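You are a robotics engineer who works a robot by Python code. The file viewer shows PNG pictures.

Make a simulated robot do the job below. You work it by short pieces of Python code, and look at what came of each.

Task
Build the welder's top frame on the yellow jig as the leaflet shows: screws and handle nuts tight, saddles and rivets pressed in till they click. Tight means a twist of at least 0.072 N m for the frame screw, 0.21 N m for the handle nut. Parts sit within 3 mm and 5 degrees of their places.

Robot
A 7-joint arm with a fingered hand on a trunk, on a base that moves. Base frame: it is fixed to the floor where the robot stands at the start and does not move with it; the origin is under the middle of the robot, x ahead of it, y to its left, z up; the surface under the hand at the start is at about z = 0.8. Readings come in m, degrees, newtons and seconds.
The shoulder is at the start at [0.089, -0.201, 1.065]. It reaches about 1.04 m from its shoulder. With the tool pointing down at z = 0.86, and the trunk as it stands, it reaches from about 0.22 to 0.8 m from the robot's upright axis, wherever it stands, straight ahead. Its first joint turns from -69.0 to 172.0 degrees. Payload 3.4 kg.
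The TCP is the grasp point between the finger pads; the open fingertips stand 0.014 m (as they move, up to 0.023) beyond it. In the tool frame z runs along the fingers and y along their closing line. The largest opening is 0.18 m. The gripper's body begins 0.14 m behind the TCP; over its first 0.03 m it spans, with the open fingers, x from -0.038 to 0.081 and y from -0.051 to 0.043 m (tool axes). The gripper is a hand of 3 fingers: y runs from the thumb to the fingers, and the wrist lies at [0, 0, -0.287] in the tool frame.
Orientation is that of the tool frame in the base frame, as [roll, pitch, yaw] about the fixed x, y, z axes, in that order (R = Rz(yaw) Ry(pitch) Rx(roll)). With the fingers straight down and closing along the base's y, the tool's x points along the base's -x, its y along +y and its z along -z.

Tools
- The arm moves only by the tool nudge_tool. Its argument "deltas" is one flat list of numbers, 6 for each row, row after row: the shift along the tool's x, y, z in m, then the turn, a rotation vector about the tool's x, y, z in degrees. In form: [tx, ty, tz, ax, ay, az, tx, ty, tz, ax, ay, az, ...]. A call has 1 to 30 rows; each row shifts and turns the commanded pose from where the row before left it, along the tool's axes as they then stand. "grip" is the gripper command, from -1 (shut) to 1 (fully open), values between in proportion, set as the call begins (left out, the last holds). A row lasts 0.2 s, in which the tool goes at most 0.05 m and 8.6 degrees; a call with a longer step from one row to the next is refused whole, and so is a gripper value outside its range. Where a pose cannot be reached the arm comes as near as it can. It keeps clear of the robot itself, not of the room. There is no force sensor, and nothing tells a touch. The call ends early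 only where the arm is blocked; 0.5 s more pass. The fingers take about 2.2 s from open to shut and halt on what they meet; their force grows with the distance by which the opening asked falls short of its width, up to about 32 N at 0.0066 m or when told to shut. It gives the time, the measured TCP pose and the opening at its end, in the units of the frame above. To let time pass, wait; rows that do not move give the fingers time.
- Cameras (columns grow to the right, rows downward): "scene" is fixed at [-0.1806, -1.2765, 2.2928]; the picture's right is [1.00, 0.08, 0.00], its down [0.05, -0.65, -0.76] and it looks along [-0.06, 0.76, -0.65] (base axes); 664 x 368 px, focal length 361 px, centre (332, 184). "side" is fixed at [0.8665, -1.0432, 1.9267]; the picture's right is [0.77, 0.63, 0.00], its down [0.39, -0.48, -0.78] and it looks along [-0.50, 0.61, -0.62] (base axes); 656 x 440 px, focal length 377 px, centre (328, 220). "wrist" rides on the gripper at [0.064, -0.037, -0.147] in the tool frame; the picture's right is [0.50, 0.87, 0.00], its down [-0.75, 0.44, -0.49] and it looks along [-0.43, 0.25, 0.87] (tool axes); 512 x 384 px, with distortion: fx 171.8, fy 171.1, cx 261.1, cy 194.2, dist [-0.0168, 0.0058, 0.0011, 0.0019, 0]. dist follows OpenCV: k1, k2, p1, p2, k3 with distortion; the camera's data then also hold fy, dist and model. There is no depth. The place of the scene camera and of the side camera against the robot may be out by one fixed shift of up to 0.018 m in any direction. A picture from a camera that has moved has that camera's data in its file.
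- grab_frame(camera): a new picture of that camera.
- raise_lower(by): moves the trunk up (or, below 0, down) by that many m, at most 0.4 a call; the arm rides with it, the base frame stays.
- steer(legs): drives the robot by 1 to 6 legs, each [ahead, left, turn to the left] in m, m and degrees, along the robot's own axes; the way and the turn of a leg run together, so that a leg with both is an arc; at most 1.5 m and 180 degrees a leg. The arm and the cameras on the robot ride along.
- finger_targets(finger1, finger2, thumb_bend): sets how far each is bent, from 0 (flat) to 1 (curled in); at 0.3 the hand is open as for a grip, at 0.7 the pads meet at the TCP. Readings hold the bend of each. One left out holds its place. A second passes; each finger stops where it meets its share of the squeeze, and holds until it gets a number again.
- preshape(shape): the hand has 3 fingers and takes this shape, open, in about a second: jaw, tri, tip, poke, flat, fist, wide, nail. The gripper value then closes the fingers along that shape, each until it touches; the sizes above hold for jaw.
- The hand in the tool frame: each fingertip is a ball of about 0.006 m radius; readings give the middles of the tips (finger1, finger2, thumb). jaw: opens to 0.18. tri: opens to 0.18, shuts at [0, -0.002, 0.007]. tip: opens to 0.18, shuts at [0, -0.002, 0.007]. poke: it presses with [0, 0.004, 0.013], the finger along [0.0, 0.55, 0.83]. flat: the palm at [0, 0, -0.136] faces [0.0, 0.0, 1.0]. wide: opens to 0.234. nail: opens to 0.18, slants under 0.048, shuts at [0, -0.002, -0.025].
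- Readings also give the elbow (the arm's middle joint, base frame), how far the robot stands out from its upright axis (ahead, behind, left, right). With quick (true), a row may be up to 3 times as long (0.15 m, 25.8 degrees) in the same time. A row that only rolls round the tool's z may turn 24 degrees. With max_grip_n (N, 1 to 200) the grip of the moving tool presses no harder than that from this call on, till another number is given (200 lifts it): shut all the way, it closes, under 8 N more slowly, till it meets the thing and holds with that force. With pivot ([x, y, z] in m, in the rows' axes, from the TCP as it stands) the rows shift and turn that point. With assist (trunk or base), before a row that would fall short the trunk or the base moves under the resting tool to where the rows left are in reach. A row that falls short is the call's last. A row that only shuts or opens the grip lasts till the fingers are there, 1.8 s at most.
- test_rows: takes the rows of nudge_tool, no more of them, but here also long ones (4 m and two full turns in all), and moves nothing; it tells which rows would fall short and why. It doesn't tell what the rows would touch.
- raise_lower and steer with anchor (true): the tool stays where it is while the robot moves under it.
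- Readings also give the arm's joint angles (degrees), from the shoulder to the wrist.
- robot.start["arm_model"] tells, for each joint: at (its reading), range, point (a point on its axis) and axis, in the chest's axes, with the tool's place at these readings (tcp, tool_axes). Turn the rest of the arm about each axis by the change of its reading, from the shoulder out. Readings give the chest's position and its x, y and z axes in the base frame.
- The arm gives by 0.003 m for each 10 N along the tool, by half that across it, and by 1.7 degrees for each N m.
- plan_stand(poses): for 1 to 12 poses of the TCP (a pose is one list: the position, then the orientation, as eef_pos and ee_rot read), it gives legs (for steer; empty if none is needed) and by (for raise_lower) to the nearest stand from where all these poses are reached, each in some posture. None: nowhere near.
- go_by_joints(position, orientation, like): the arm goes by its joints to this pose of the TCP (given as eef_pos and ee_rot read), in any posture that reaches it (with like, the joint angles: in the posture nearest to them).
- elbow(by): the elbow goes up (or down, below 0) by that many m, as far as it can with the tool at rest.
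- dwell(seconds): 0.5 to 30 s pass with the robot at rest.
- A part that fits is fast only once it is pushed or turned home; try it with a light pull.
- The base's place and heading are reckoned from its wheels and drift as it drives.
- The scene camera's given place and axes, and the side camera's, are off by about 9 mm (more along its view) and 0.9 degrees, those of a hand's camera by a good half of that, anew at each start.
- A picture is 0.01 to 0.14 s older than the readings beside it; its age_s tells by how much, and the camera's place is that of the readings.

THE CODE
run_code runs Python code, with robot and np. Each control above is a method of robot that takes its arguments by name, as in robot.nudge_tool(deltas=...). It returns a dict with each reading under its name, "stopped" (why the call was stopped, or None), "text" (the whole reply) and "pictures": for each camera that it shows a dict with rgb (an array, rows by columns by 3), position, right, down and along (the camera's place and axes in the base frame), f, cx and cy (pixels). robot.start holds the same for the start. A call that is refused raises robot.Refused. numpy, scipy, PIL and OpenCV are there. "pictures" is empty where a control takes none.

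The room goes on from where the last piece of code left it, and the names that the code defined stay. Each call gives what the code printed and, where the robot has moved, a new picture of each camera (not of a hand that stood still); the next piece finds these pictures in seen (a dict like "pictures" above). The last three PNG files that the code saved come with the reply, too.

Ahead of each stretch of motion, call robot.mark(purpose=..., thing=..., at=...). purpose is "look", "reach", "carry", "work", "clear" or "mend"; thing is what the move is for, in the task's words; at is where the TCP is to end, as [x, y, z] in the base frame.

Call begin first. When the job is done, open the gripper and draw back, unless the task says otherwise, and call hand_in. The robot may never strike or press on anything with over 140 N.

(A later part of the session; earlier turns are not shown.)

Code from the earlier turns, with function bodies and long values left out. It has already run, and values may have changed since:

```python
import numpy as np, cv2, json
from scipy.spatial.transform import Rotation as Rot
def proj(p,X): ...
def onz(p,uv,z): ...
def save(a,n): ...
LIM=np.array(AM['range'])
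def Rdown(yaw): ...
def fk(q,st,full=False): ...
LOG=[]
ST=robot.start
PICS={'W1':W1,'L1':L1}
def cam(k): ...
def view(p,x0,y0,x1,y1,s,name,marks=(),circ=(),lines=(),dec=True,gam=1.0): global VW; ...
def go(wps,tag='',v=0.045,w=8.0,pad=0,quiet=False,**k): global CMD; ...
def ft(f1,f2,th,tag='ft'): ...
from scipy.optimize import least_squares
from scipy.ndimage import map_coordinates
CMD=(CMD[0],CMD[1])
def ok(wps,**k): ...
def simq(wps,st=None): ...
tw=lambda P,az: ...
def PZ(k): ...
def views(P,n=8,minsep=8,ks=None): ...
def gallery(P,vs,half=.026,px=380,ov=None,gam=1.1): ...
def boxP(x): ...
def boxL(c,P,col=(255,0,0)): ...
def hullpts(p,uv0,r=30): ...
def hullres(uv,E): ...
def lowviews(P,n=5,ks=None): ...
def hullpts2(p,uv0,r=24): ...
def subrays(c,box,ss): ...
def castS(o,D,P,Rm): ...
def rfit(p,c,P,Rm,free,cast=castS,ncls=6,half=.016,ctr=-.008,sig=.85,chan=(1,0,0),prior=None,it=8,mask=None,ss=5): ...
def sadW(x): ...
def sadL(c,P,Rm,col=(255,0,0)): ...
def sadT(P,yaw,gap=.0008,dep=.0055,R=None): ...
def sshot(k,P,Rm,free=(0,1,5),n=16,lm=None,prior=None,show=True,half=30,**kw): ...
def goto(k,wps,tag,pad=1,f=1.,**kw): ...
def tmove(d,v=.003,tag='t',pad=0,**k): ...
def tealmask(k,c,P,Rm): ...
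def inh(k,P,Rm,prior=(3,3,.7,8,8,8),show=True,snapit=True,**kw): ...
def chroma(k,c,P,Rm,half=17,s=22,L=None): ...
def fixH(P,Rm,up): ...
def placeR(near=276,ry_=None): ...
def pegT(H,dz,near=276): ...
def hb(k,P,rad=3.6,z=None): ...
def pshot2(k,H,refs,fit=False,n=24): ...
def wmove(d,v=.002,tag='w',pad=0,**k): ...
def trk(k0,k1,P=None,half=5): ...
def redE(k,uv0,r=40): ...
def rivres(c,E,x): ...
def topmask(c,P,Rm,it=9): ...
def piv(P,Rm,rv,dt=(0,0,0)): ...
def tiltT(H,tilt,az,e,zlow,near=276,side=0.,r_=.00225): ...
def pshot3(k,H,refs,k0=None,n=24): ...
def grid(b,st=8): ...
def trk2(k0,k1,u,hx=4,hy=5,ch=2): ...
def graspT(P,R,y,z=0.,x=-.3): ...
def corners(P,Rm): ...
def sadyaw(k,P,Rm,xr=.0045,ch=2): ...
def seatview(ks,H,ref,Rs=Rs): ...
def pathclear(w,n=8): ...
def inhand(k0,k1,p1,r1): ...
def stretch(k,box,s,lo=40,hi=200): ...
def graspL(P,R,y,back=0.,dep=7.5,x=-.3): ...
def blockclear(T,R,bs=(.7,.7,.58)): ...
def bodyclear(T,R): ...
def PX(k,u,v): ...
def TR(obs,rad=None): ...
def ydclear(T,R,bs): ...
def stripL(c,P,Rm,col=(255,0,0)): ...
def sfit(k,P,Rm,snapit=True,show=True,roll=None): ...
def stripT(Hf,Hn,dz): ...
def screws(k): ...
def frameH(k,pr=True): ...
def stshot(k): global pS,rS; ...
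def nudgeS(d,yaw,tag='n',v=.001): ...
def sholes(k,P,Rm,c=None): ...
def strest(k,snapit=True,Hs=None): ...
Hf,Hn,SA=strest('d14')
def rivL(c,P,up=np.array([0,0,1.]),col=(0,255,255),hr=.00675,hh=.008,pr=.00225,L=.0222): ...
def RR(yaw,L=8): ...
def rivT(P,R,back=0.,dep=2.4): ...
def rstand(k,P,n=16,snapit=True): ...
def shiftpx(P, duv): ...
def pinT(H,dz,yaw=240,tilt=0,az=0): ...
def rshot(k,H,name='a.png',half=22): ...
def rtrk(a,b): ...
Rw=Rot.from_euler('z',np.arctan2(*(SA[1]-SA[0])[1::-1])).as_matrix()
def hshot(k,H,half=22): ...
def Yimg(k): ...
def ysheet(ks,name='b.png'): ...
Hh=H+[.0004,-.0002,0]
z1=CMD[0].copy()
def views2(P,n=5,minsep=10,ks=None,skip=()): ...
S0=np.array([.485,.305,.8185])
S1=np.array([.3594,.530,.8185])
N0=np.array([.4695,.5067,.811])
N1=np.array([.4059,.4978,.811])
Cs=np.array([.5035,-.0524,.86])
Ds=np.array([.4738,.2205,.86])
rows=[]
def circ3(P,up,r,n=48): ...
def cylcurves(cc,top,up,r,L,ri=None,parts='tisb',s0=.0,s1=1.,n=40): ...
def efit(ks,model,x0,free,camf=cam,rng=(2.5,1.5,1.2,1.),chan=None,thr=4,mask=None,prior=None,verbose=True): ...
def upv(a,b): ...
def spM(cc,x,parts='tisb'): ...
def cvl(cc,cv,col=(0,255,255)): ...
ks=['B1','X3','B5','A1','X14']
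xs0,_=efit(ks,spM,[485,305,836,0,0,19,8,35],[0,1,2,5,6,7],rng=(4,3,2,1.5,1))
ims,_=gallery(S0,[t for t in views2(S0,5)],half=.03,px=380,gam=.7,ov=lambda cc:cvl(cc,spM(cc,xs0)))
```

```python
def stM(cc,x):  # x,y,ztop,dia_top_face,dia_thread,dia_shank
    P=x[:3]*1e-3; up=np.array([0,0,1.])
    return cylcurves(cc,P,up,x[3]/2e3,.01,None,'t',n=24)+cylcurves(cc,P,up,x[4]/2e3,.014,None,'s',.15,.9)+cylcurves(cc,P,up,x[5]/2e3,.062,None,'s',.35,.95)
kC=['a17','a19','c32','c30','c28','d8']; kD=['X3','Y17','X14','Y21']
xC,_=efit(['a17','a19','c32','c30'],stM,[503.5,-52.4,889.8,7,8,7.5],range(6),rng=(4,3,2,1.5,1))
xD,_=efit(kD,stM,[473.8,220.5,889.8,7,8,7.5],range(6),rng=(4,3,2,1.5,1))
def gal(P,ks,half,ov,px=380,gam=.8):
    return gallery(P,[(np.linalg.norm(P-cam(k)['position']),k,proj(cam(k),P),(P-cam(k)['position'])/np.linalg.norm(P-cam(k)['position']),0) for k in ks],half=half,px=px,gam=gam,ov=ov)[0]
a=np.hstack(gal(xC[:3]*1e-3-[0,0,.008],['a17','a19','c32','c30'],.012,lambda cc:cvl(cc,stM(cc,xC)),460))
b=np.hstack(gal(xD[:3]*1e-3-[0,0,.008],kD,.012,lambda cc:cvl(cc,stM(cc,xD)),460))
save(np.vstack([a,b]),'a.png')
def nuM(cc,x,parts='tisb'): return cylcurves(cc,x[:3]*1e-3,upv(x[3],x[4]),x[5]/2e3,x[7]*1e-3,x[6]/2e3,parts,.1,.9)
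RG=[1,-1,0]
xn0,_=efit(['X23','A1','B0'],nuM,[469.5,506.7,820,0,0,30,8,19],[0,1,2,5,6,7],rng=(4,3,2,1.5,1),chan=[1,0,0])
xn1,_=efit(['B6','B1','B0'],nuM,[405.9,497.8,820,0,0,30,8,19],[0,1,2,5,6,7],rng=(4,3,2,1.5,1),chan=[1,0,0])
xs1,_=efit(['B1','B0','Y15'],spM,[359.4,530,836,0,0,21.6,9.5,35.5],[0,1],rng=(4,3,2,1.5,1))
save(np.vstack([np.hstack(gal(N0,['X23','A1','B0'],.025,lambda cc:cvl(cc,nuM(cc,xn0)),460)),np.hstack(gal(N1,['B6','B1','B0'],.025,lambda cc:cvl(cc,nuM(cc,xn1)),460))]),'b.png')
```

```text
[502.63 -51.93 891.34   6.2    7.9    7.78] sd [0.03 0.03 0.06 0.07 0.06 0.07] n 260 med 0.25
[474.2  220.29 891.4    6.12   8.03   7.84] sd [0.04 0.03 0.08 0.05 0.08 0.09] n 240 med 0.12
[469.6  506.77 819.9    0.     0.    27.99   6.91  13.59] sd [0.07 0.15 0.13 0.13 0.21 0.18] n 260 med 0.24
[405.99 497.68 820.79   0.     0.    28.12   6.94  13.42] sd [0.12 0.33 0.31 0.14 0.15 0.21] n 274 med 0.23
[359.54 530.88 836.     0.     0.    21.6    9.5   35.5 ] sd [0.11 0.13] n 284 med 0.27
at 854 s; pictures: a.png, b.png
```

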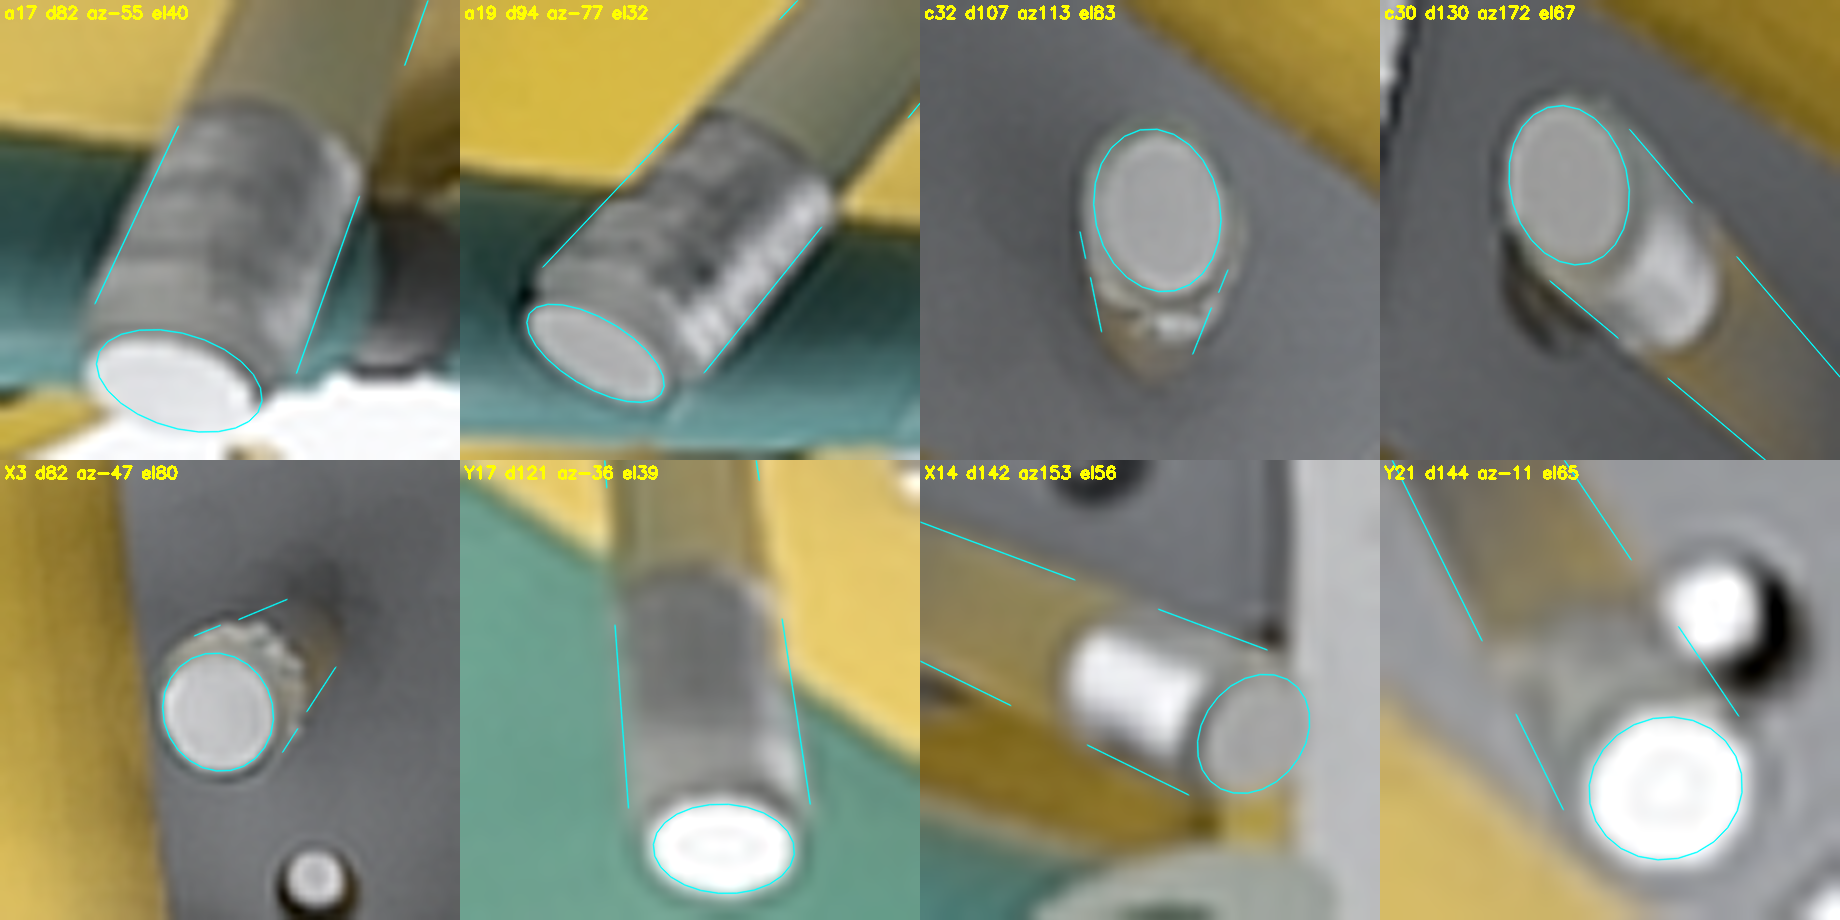

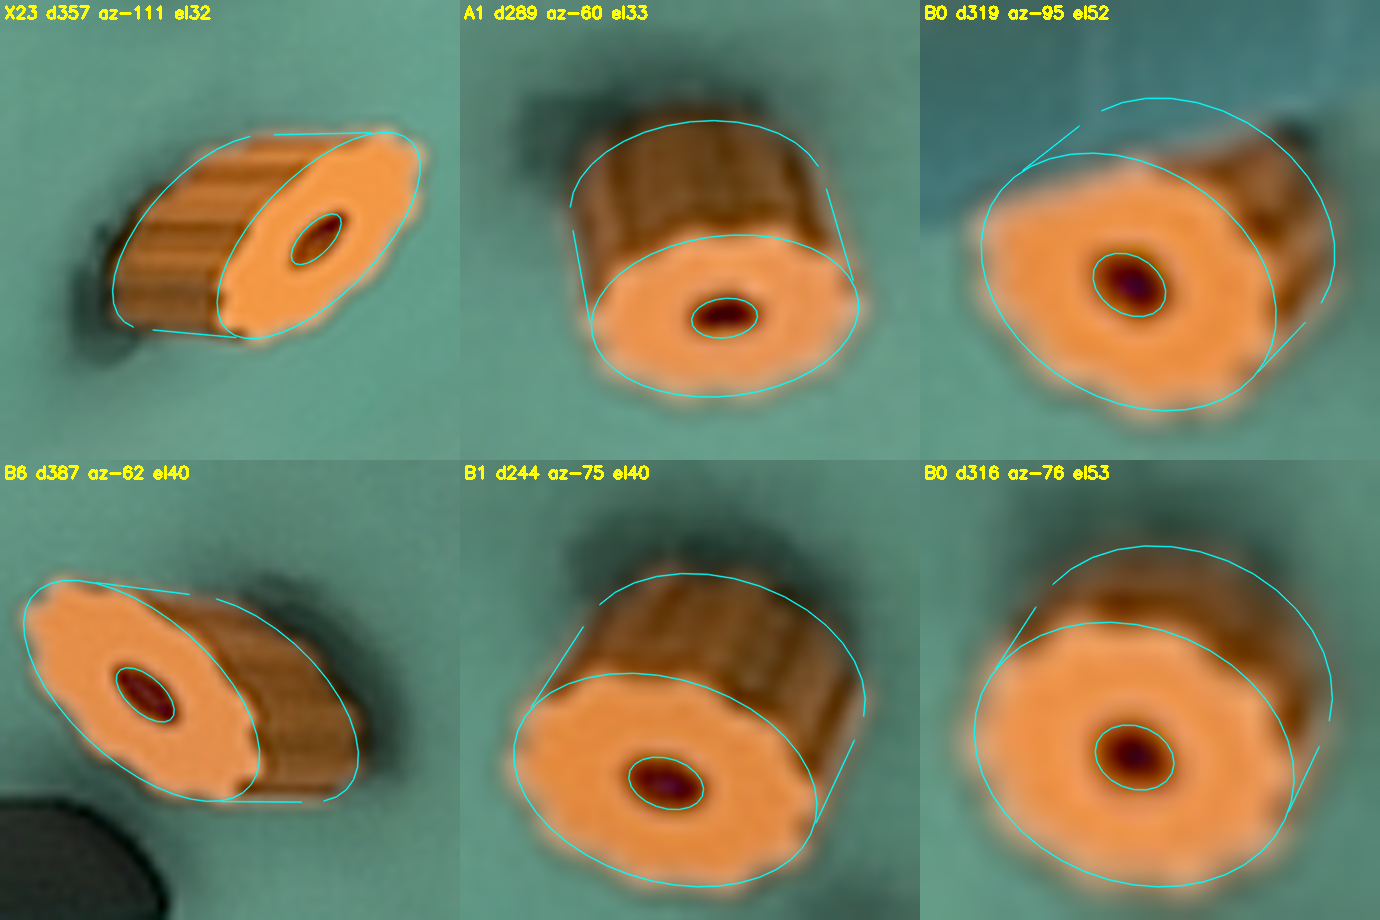

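```python
print(ST['joint angles'])
for yaw in (240,280):
    Rv=Rdown(yaw); print('yaw',yaw)
    wps=[(np.array([.54,.09,.90]),Rdown(240)),(np.array([.53,.24,.90]),Rv),(np.array([.485,.305,.87]),Rv),(np.array([.485,.305,.833]),Rv),(np.array([.485,.305,.93]),Rv),(np.array([.474,.22,.93]),Rv),(np.array([.474,.22,.86]),Rv),(np.array([.474,.22,.93]),Rv),(np.array([.359,.53,.88]),Rv),(np.array([.359,.53,.833]),Rv),(np.array([.4,.4,.93]),Rv),(np.array([.503,-.052,.93]),Rv),(np.array([.503,-.052,.86]),Rv),(np.array([.47,.507,.93]),Rv),(np.array([.47,.507,.82]),Rv)]
    simq(wps); print(ok(wps))
```

```text
[-49.4, 127.5, 29.4, 99.4, -71.1, 58.6, 102.2]
yaw 240
[540  90 900] [-46 127  31  99 -68  63 100] e 0.0000 elbow [ 0.47 -0.23  1.34] min z 1.33 wrist [0.54 0.09 1.19]
[530 240 900] [-59 147  41  82 -59  63 103] e 0.0000 elbow [ 0.47 -0.08  1.33] min z 1.33 wrist [0.53 0.24 1.19]
[485 305 870] [-66 147  51  85 -68  60 113] e 0.0249 elbow [ 0.48 -0.07  1.3 ] min z 1.30 wrist [0.48 0.26 1.16]
[485 305 833] [-66 147  46  86 -67  53 112] e 0.0348 elbow [ 0.48 -0.07  1.29] min z 1.29 wrist [0.48 0.25 1.13]
[485 305 930] [-66 147  60  81 -70  72 113] e 0.0280 elbow [ 0.48 -0.07  1.3 ] min z 1.30 wrist [0.48 0.28 1.22]
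[474 220 930] [-62 139  58  93 -72  74 116] e 0.0000 elbow [ 0.49 -0.13  1.31] min z 1.30 wrist [0.47 0.22 1.22]
[474 220 860] [-66 141  51  92 -74  65 116] e 0.0000 elbow [ 0.49 -0.11  1.29] min z 1.29 wrist [0.47 0.22 1.15]
[474 220 930] [-60 140  53  93 -70  71 115] e 0.0000 elbow [ 0.48 -0.12  1.32] min z 1.30 wrist [0.47 0.22 1.22]
[359 530 880] [-66 147  55  95 -67  34 121] e 0.1731 elbow [ 0.48 -0.07  1.3 ] min z 1.30 wrist [0.42 0.26 1.17]
[359 530 833] [-66 147  50  96 -66  29 119] e 0.1877 elbow [ 0.48 -0.07  1.3 ] min z 1.30 wrist [0.42 0.25 1.14]
[400 400 930] [-66 147  63  91 -71  58 123] e 0.1663 elbow [ 0.48 -0.07  1.3 ] min z 1.30 wrist [0.42 0.28 1.22]
[503 -52 930] [-51  93  57 114 -88  91  99] e 0.0561 elbow [ 0.41 -0.4   1.21] min z 1.21 wrist [ 0.5  -0.05  1.22]
[503 -52 860] [-57  94  52 114 -92  81  99] e 0.0000 elbow [ 0.41 -0.39  1.21] min z 1.21 wrist [ 0.5  -0.05  1.15]
[470 507 930] [-66 147  58  84 -65  44 112] e 0.1375 elbow [ 0.48 -0.07  1.3 ] min z 1.22 wrist [0.48 0.28 1.21]
[470 507 820] [-66 147  46  88 -61  30 108] e 0.1673 elbow [ 0.48 -0.07  1.29] min z 1.29 wrist [0.48 0.25 1.13]
NOT OK: would fall short: row 3, 4, 5, 9, 10, 11, 12, 14, 15 (row 3: joint 1, 2 at its end (1 is at the shoulder); short by 0.044 m and 0.0 degrees; another posture of the arm reaches the last pose; with assist the robot looks for a place from which the rows are in reach)
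False
yaw 280
[540  90 900] [-46 127  31  99 -68  63 100] e 0.0000 elbow [ 0.47 -0.23  1.34] min z 1.33 wrist [0.54 0.09 1.19]
[530 240 900] [-60 146  44  82 -62  65  64] e 0.0000 elbow [ 0.48 -0.09  1.32] min z 1.32 wrist [0.53 0.24 1.19]
[485 305 870] [-66 147  51  85 -68  60  73] e 0.0249 elbow [ 0.48 -0.07  1.3 ] min z 1.30 wrist [0.48 0.26 1.16]
[485 305 833] [-66 147  46  86 -67  53  72] e 0.0348 elbow [ 0.48 -0.07  1.29] min z 1.29 wrist [0.48 0.25 1.13]
[485 305 930] [-66 147  60  81 -70  72  73] e 0.0280 elbow [ 0.48 -0.07  1.3 ] min z 1.30 wrist [0.48 0.28 1.22]
[474 220 930] [-62 139  58  93 -72  74  76] e 0.0000 elbow [ 0.49 -0.13  1.31] min z 1.30 wrist [0.47 0.22 1.22]
[474 220 860] [-66 141  51  92 -74  65  76] e 0.0000 elbow [ 0.49 -0.11  1.29] min z 1.29 wrist [0.47 0.22 1.15]
[474 220 930] [-60 140  53  93 -70  71  75] e 0.0000 elbow [ 0.48 -0.12  1.32] min z 1.30 wrist [0.47 0.22 1.22]
[359 530 880] [-66 147  55  95 -67  34  81] e 0.1731 elbow [ 0.48 -0.07  1.3 ] min z 1.30 wrist [0.42 0.26 1.17]
[359 530 833] [-66 147  50  96 -66  29  79] e 0.1877 elbow [ 0.48 -0.07  1.3 ] min z 1.30 wrist [0.42 0.25 1.14]
[400 400 930] [-66 147  63  91 -71  58  83] e 0.1663 elbow [ 0.48 -0.07  1.3 ] min z 1.30 wrist [0.42 0.28 1.22]
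[503 -52 930] [-51  93  57 114 -88  91  59] e 0.0561 elbow [ 0.41 -0.4   1.21] min z 1.21 wrist [ 0.5  -0.05  1.22]
[503 -52 860] [-57  94  52 114 -92  81  59] e 0.0000 elbow [ 0.41 -0.39  1.21] min z 1.21 wrist [ 0.5  -0.05  1.15]
[470 507 930] [-66 147  58  84 -65  44  72] e 0.1375 elbow [ 0.48 -0.07  1.3 ] min z 1.22 wrist [0.48 0.28 1.21]
[470 507 820] [-66 147  46  88 -61  30  68] e 0.1673 elbow [ 0.48 -0.07  1.29] min z 1.29 wrist [0.48 0.25 1.13]
NOT OK: would fall short: row 3, 4, 5, 9, 10, 11, 12, 14, 15 (row 3: joint 1, 2 at its end (1 is at the shoulder); short by 0.044 m and 0.0 degrees; another posture of the arm reaches the last pose; with assist the robot looks for a place from which the rows are in reach)
False
at 854 s; pictures: scene, wrist, side
```

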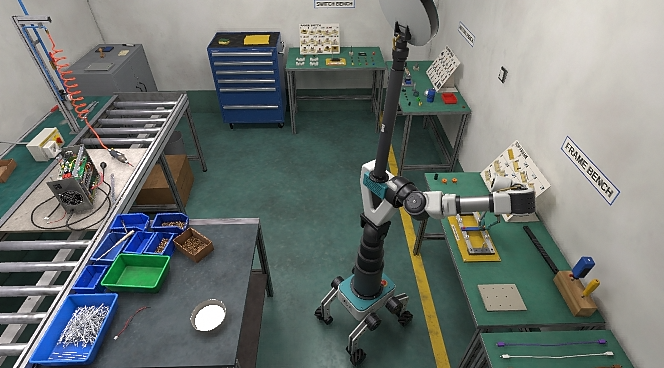

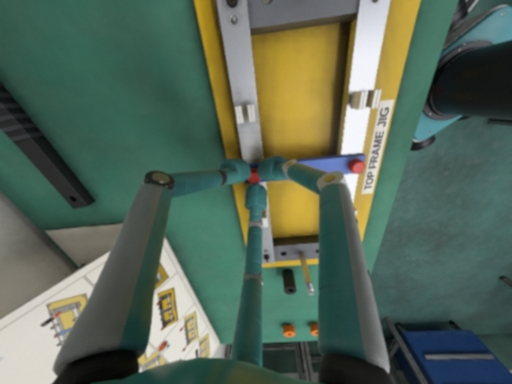

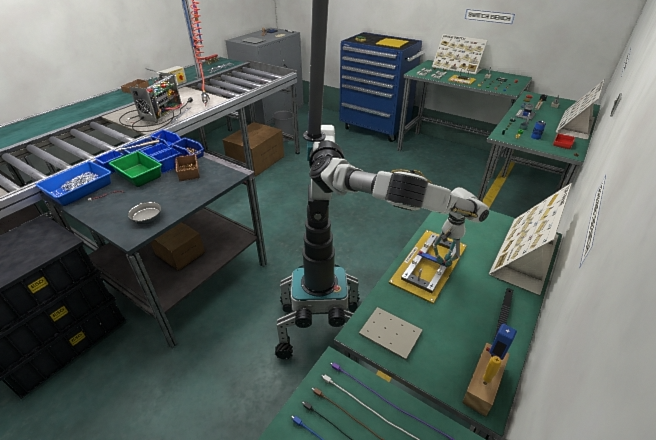

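```python
print(LIM)
Hm=np.array([.81,0,.813])
for P,nm in [(np.array([.7893,.1346,.814]),'a.png'),(Hm,'b.png'),(np.array([.828,-.135,.814]),'c.png')]:
    vs=views2(P,8,7); ims,_=gallery(P,vs,half=.045 if P is not Hm else .12,px=470,gam=.6); ims+=[np.zeros_like(ims[0])]*(8-len(ims))
    save(np.vstack([np.hstack(ims[:4]),np.hstack(ims[4:])]),nm)
```

```text
[[ -66.  170.]
 [ -23.  147.]
 [-147.  147.]
 [   2.  144.]
 [-164.  164.]
 [-115.  115.]
 [-172.  172.]]
at 854 s; pictures: a.png, b.png, c.png
```

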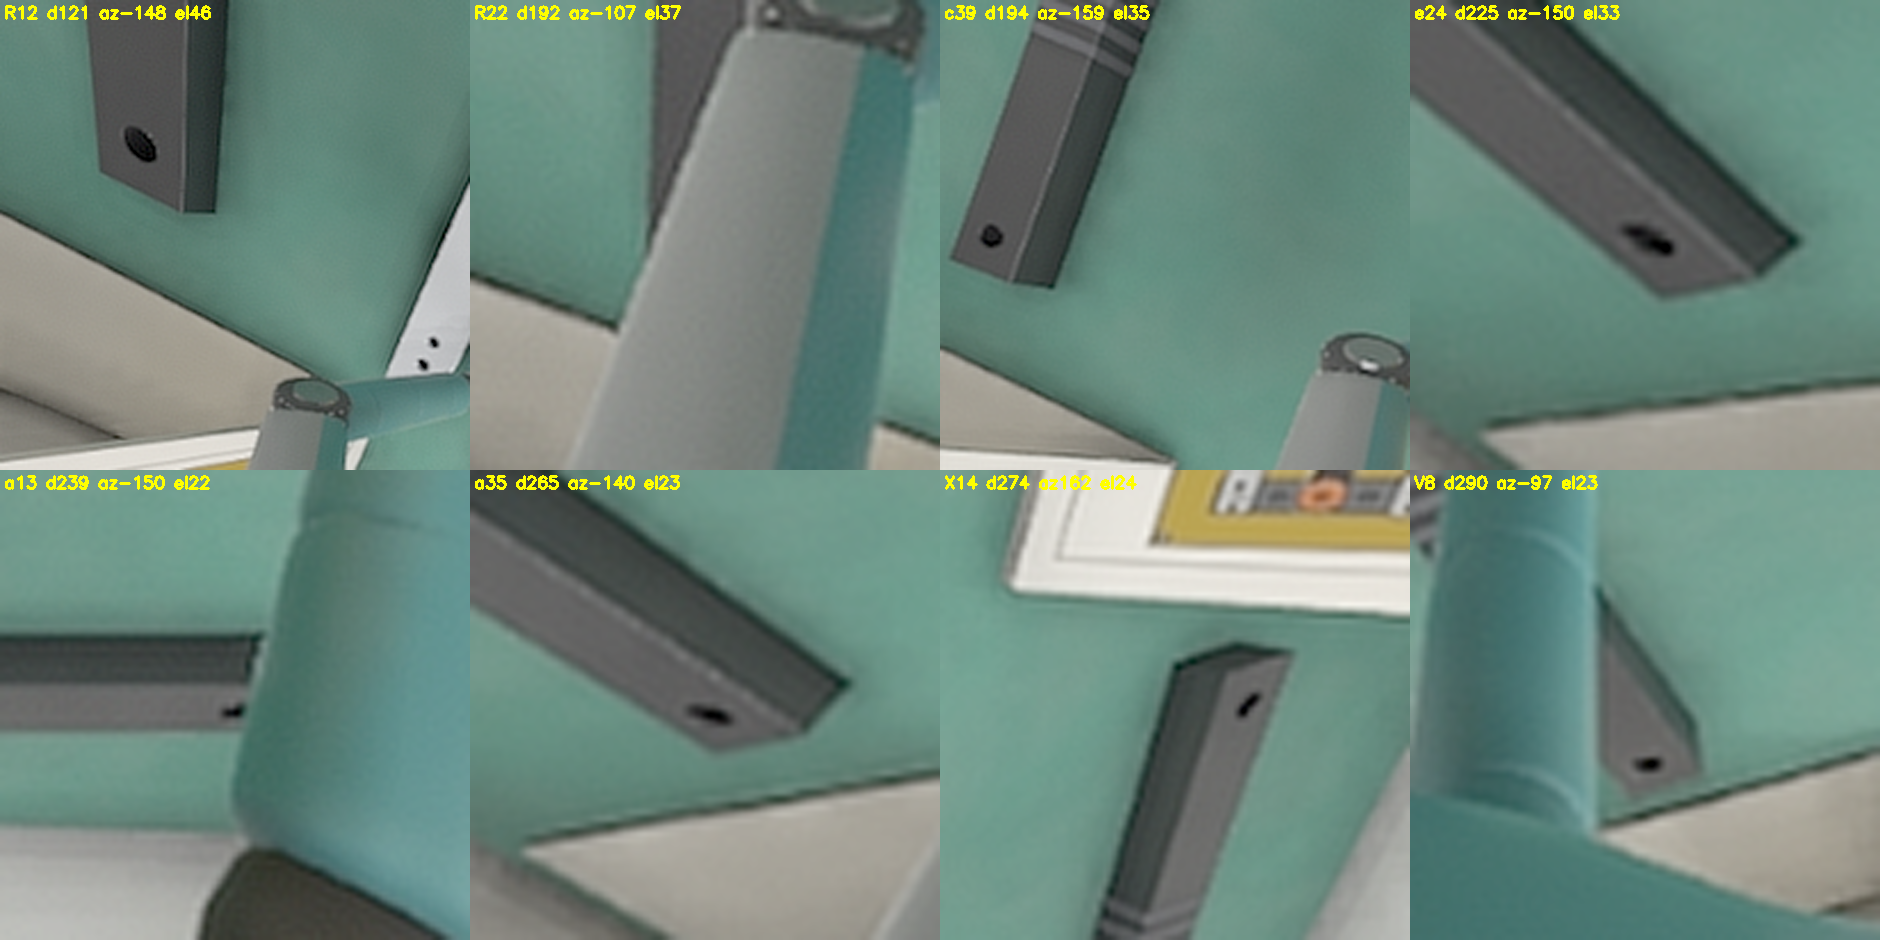

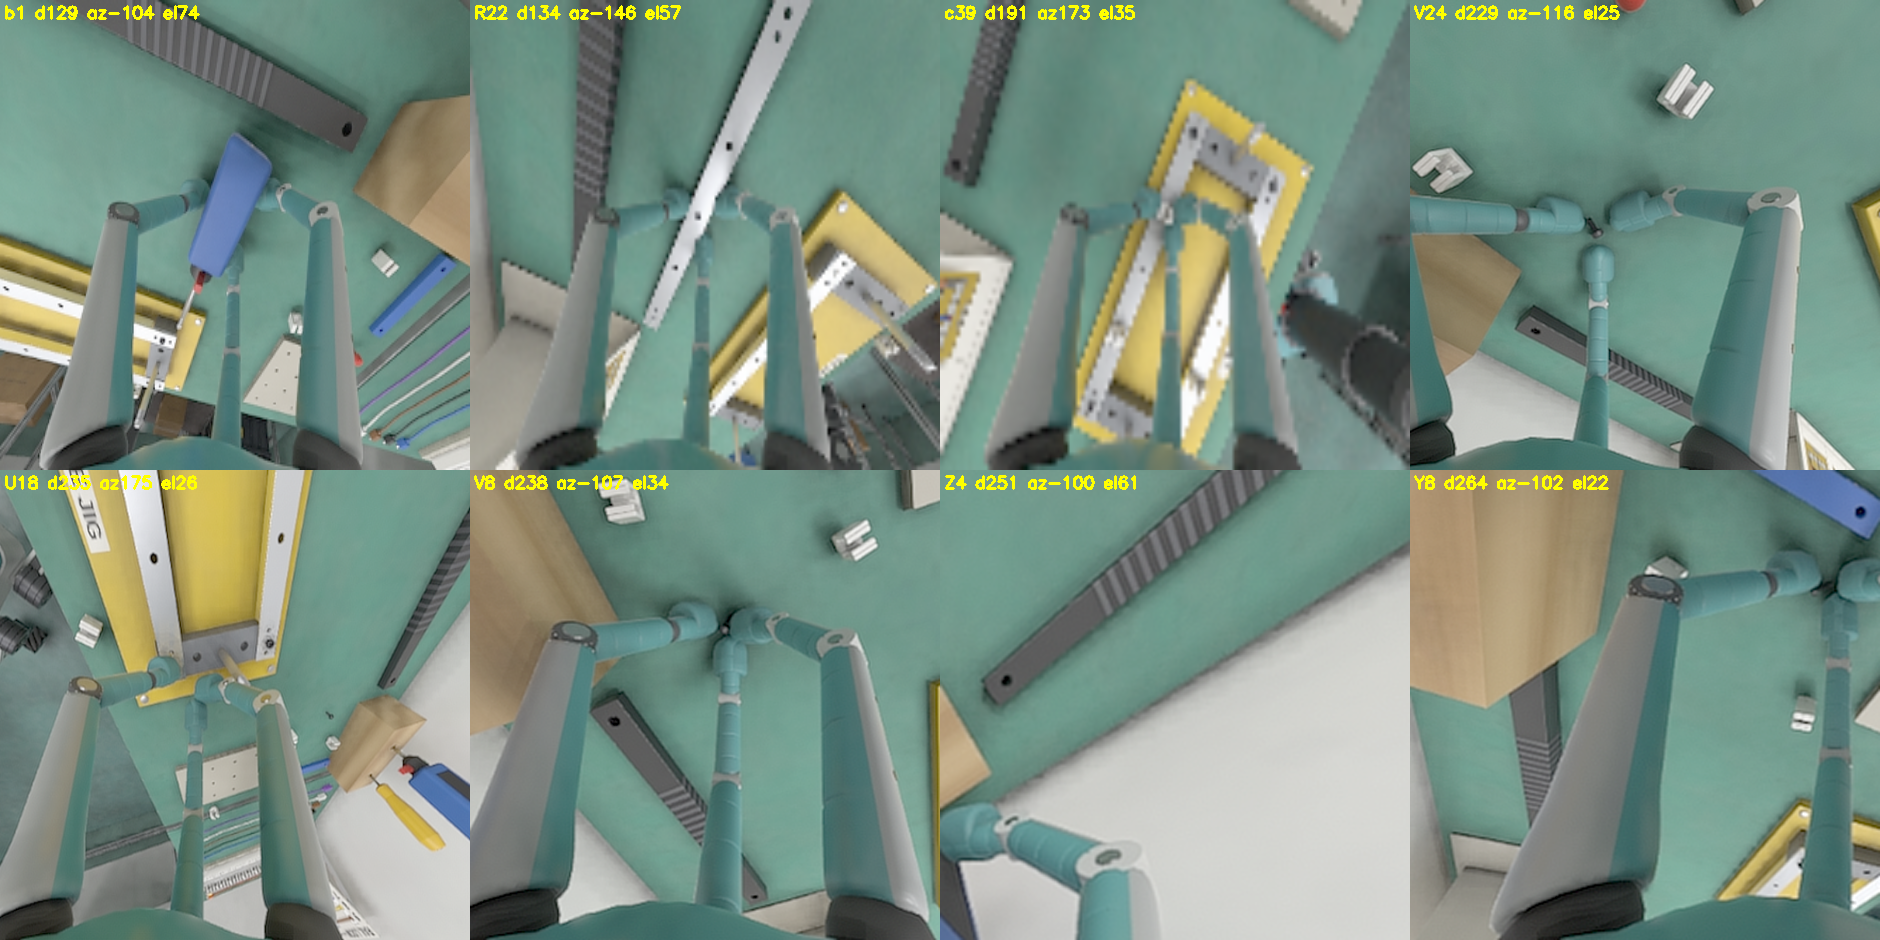

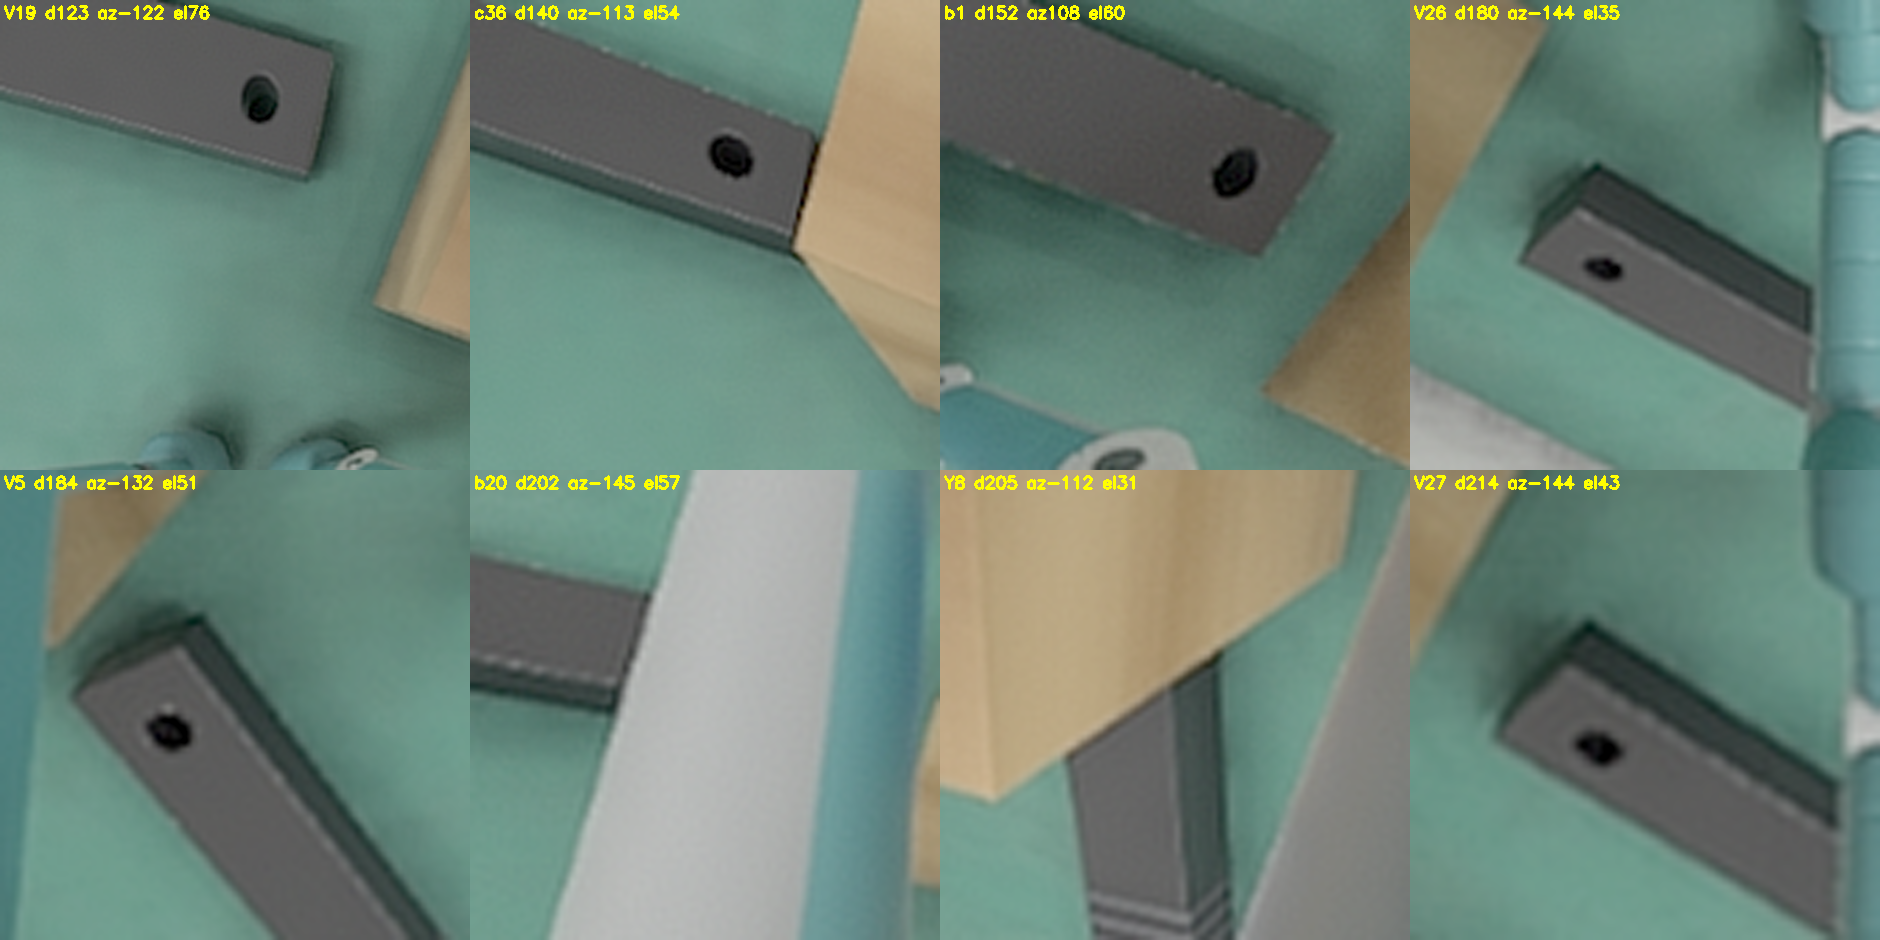

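```python
def hdR(x): return Rot.from_euler('ZYX',[x[3],x[4],x[5]],degrees=True).as_matrix()
def hdM(cc,x,ends=(1,-1),seg=(.075,.145)):
    # x: cx,cy,ztop,yaw,pitch,roll,W,L,th,spacing,hole
    P=x[:3]*1e-3; R=hdR(x); a,b,u=R.T; W,L,th,S,D=x[6:11]*1e-3; o=[]; v=cc['position']-P
    for e in ends:
        o.append(('i',*circ3(P+a*e*S/2,u,D/2,20)))
        s=np.linspace(seg[0],seg[1],14)[:,None]
        for sg in (1,-1):
            o.append(('e',P+a*e*s+b*sg*W/2,np.tile(b*sg,(14,1))))
            if v@b*sg>W/2+.02: o.append(('e',P+a*e*s+b*sg*W/2-u*th,np.tile(b*sg,(14,1))))
        t=np.linspace(-.4,.4,8)[:,None]; o.append(('e',P+a*e*L/2+b*W*t,np.tile(a*e,(8,1))))
        if v@a*e>L/2+.02: o.append(('e',P+a*e*L/2+b*W*t-u*th,np.tile(a*e,(8,1))))
    return o
x0=[809,-.5,815,98.4,0,0,29,305,13,274.5,9.5]
ksL=['R12','c39','e24','a35','X14']; ksR=['V19','b1','V26','V5','V27']
class EM:
    pass
def hdM2(cc,x): return hdM(cc,x,(1,) if cc['key'] in ksL else (-1,))
def camk(k): cc=cam(k); cc['key']=k; return cc
xh,_=efit(ksL+ksR,hdM2,x0,[0,1,2,3,6,7,8,9,10],camf=camk,rng=(4,3,2,1.5,1))
Rh=hdR(xh); HL=xh[:3]*1e-3+Rh[:,0]*xh[9]/2e3; HR=xh[:3]*1e-3-Rh[:,0]*xh[9]/2e3; print(HL,HR,np.linalg.norm(xC[:2]-xD[:2]))
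save(np.vstack([np.hstack(gal(HL,ksL,.03,lambda cc:cvl(cc,hdM(cc,xh,(1,))),380,.6)),np.hstack(gal(HR,ksR,.03,lambda cc:cvl(cc,hdM(cc,xh,(-1,))),380,.6))]),'a.png')
```

```text
[ 8.1252e+02 -5.4000e-01  8.1332e+02  9.9060e+01  0.0000e+00  0.0000e+00
  2.4130e+01  3.0334e+02  1.2880e+01  2.7373e+02  8.6400e+00] sd [0.1  0.1  0.11 0.03 0.15 0.17 0.12 0.22 0.11] n 412 med 0.25
[0.79097706 0.13462017 0.813322  ] [ 0.83405796 -0.135697    0.813322  ] 273.69325373829304
at 854 s; pictures: a.png
```

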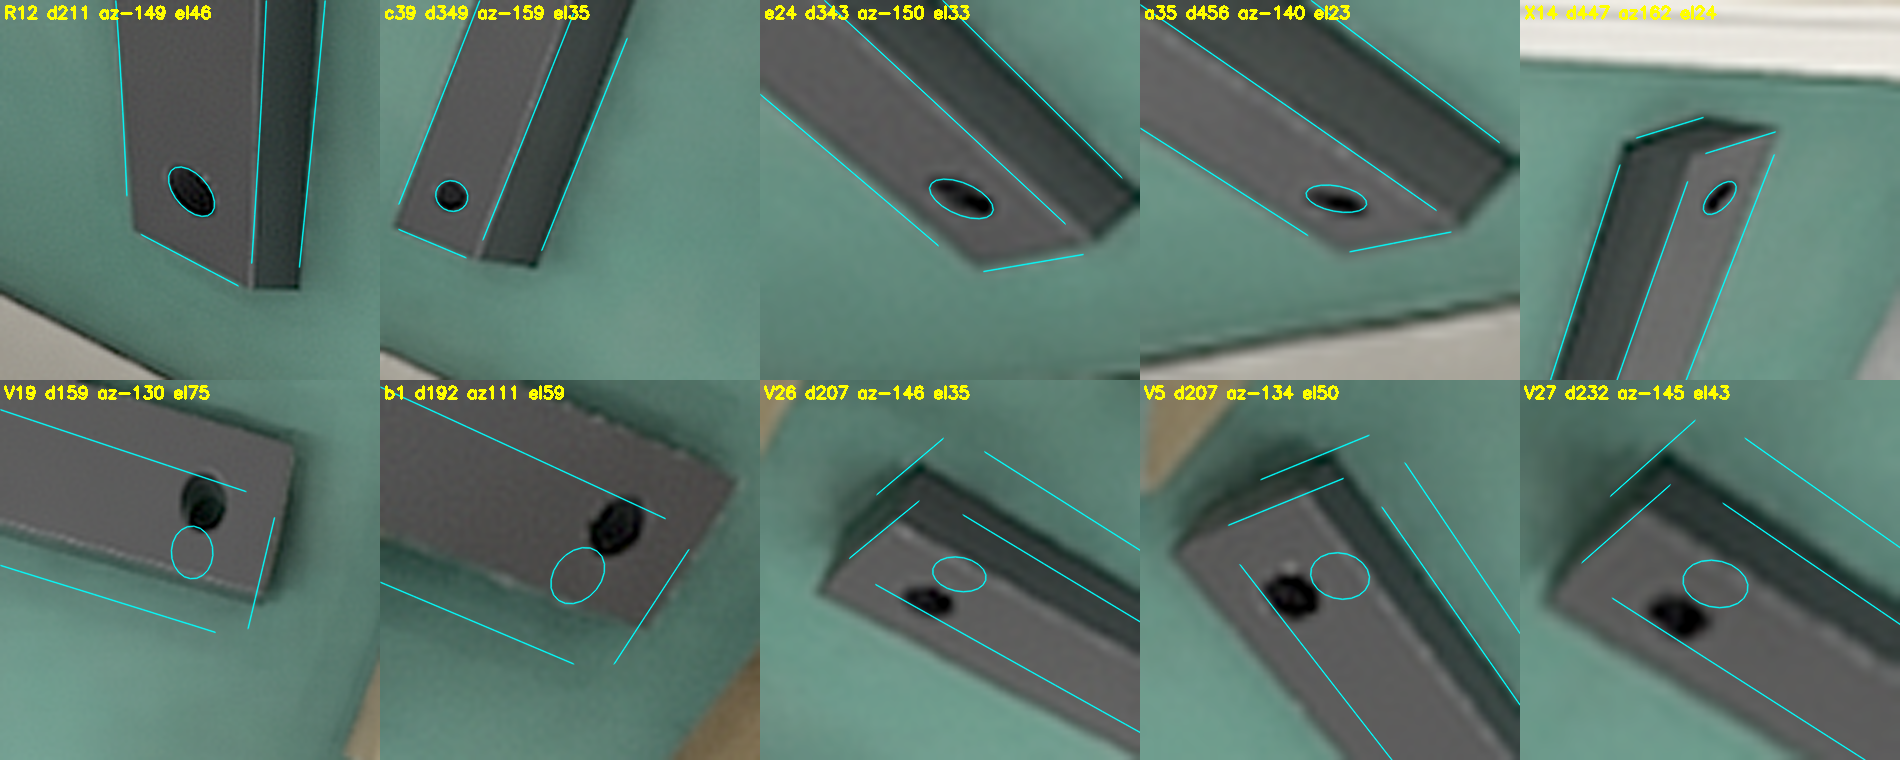

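```python
HR0=onz(cam('V19'),proj(cam('V19'),HR)+[1.5,-6.5],.8133); print(HR0)
HR0=np.array([.8425,-.1345,.8133]); m=(HL+HR0)/2; d=HL-HR0
xh,_=efit(ksL+ksR,hdM2,[m[0]*1e3,m[1]*1e3,813.3,np.degrees(np.arctan2(d[1],d[0])),0,0,24.1,303.5,12.9,274,8.8],[0,1,2,3,6,7,8,9,10],camf=camk,rng=(3,2,1.5,1))
np.set_printoptions(suppress=True)
Rh=hdR(xh); HL=xh[:3]*1e-3+Rh[:,0]*xh[9]/2e3; HR=xh[:3]*1e-3-Rh[:,0]*xh[9]/2e3; print(xh,HL,HR)
save(np.vstack([np.hstack(gal(HL,ksL,.03,lambda cc:cvl(cc,hdM(cc,xh,(1,))),380,.6)),np.hstack(gal(HR,ksR,.03,lambda cc:cvl(cc,hdM(cc,xh,(-1,))),380,.6))]),'a.png')
for tag,r in LOG:
    pass
prev=None
for tag,r in LOG:
    b=tuple(r['robot x, y, heading'])
    if prev is None or np.abs(np.array(b)-prev).max()>.02: print(tag,r['time'],b,r['chest position'],r['stands out'],r['stopped'])
    prev=np.array(b)
```

```text
[ 0.83784214 -0.13526439  0.8133    ]
[8.1642e+02 2.3000e-01 8.1322e+02 1.0084e+02 0.0000e+00 0.0000e+00
 2.4250e+01 3.0324e+02 1.2780e+01 2.7367e+02 8.2000e+00] sd [0.06 0.06 0.08 0.02 0.07 0.18 0.08 0.12 0.1 ] n 611 med 0.2
[816.41965818   0.2315337  813.22466446 100.84130297   0.
   0.          24.25069103 303.23522396  12.77932231 273.66506759
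   8.20035152] [0.79068291 0.13462187 0.81322466] [ 0.8421564  -0.1341588   0.81322466]
standA 2.8 (-0.0559, 0.2964, 50.2) [-0.0061, 0.3494, 1.0693] [0.468, 0.285, 0.265, 0.596] None
standB 93.8 (-0.047, -0.0227, 42.2) [0.0063, 0.0209, 1.0686] [0.277, 0.286, 0.254, 0.636] None
preS1 113.9 (-0.0472, -0.0226, 42.1) [0.0062, 0.0218, 1.0689] [0.277, 0.286, 0.254, 0.695] None
ft 114.9 (-0.0471, -0.0225, 42.2) [0.0063, 0.0219, 1.0689] [0.277, 0.286, 0.254, 0.695] None
over 185.6 (-0.0471, -0.0225, 42.1) [0.0078, 0.0208, 1.072] [0.579, 0.285, 0.254, 0.769] None
ft 186.9 (-0.0471, -0.0225, 42.2) [0.0078, 0.0208, 1.072] [0.579, 0.285, 0.254, 0.769] None
a6 498.7 (-0.0471, -0.0225, 42.1) [-0.0284, -0.0114, 1.2026] [0.618, 0.285, 0.254, 0.617] None
poke 500.3 (-0.0471, -0.0225, 42.2) [-0.0283, -0.0112, 1.2026] [0.618, 0.285, 0.254, 0.618] None
n 539.5 (-0.0472, -0.0225, 42.1) [-0.0286, -0.0112, 1.197] [0.436, 0.285, 0.254, 0.661] None
n 540.7 (-0.0472, -0.0225, 42.2) [-0.0294, -0.0105, 1.1979] [0.437, 0.285, 0.254, 0.661] None
pq 845.3 (-0.0471, -0.0225, 42.1) [-0.029, -0.0093, 1.2008] [0.599, 0.284, 0.254, 0.59] None
ft 846.2 (-0.0471, -0.0225, 42.2) [-0.0289, -0.0092, 1.2008] [0.599, 0.284, 0.254, 0.59] None
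at 854 s; pictures: a.png
```

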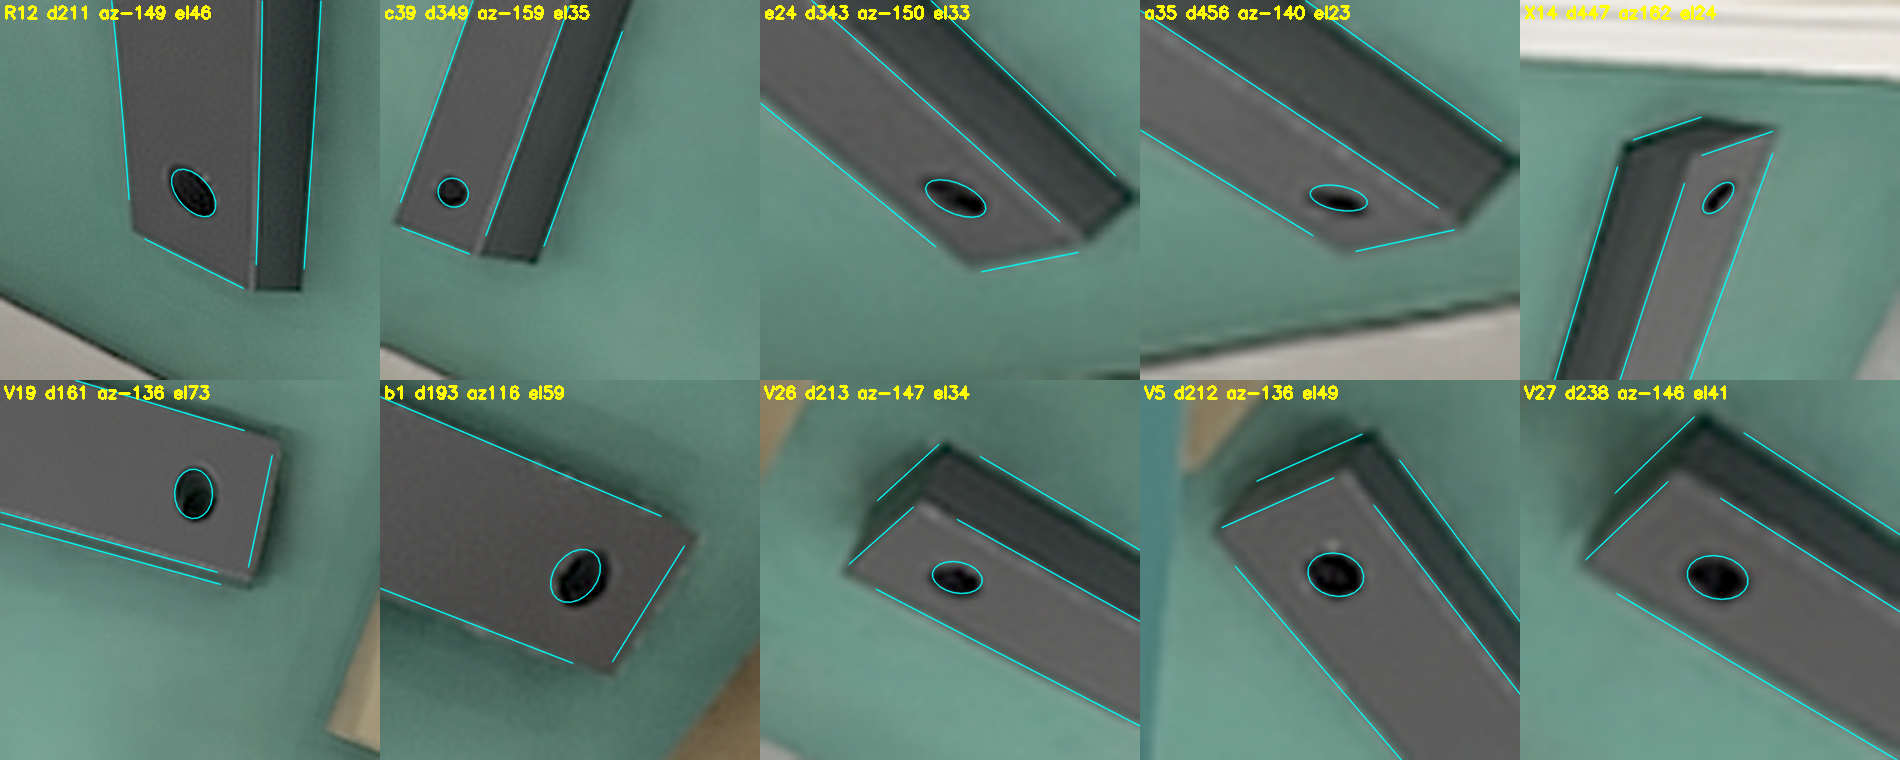

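```python
def stat(x,y,h,src=None):
    src=src or ST; bx,by,bh=src['robot x, y, heading']; Q=Rot.from_euler('z',h-bh,degrees=True).as_matrix()
    return {'chest position':Q@(np.array(src['chest position'])-[bx,by,0])+[x,y,0],'chest axes':(Q@np.array(src['chest axes']).T).T,'joint angles':src['joint angles']}
def bestq(T,R,st,q0):
    # largest margin to the limits of joints 1..6 among postures near q0's family
    best=(-99,None)
    for q3 in (20,40,60,80):
        q=np.array(q0,float); q[2]=q3; q[6]=0
        def f(q): t,r=fk(q,st); return np.r_[t-T,.2*(r[:,2]-R[:,2]),.0008*np.radians(q[2]-q3)]
        s=least_squares(f,np.clip(q,LIM[:,0]+1,LIM[:,1]-1),bounds=(LIM[:,0],LIM[:,1]),max_nfev=40)
        if np.linalg.norm(s.fun[:6])<.001:
            m=min((s.x-LIM[:,0])[:6].min(),(LIM[:,1]-s.x)[:6].min())
            if m>best[0]: best=(m,s.x)
    return best
TG={'S1':(.3595,.531,.833),'N1':(.406,.498,.82),'N0':(.47,.507,.82),'S0':(.485,.305,.833),'D':(.474,.22,.89),'C':(.503,-.052,.89),'Hd':(.816,0,.816)}
import time; t0=time.time()
for x,y,h in [(-.056,.297,50),(-.03,.25,60),(-.03,.3,60),(-.03,.2,70),(-.03,.25,70),(-.03,.15,75),(-.03,.2,80),(-.03,.1,85)]:
    st=stat(x,y,h); o=[]
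    for n,P in TG.items():
        m,q=bestq(np.array(P),Rdown(240),st,[-45,110,40,90,-80,70,0]); o.append('%s %d'%(n,m))
    print((x,y,h),np.round(fk(np.zeros(7),st,True)[2][1],2),o)
print(time.time()-t0)
```

```text
(-0.056, 0.297, 50) [0.12 0.2  1.2 ] ['S1 7', 'N1 7', 'N0 9', 'S0 27', 'D 21', 'C 10', 'Hd 1']
(-0.03, 0.25, 60) [0.16 0.18 1.2 ] ['S1 8', 'N1 13', 'N0 16', 'S0 20', 'D 14', 'C 4', 'Hd 26']
(-0.03, 0.3, 60) [0.16 0.23 1.2 ] ['S1 12', 'N1 21', 'N0 21', 'S0 11', 'D 9', 'C 0', 'Hd 25']
(-0.03, 0.2, 70) [0.17 0.17 1.2 ] ['S1 12', 'N1 20', 'N0 20', 'S0 11', 'D 5', 'C 2', 'Hd 19']
(-0.03, 0.25, 70) [0.17 0.22 1.2 ] ['S1 20', 'N1 24', 'N0 25', 'S0 10', 'D 8', 'C 8', 'Hd 18']
(-0.03, 0.15, 75) [0.17 0.14 1.2 ] ['S1 13', 'N1 19', 'N0 19', 'S0 14', 'D 2', 'C 2', 'Hd 19']
(-0.03, 0.2, 80) [0.17 0.2  1.2 ] ['S1 26', 'N1 27', 'N0 34', 'S0 10', 'D 3', 'C 23', 'Hd 0']
(-0.03, 0.1, 85) [0.17 0.12 1.2 ] ['S1 21', 'N1 24', 'N0 24', 'S0 11', 'D 11', 'C 11', 'Hd 0']
38.31681966781616
at 854 s; pictures: none, as the robot has not moved
```

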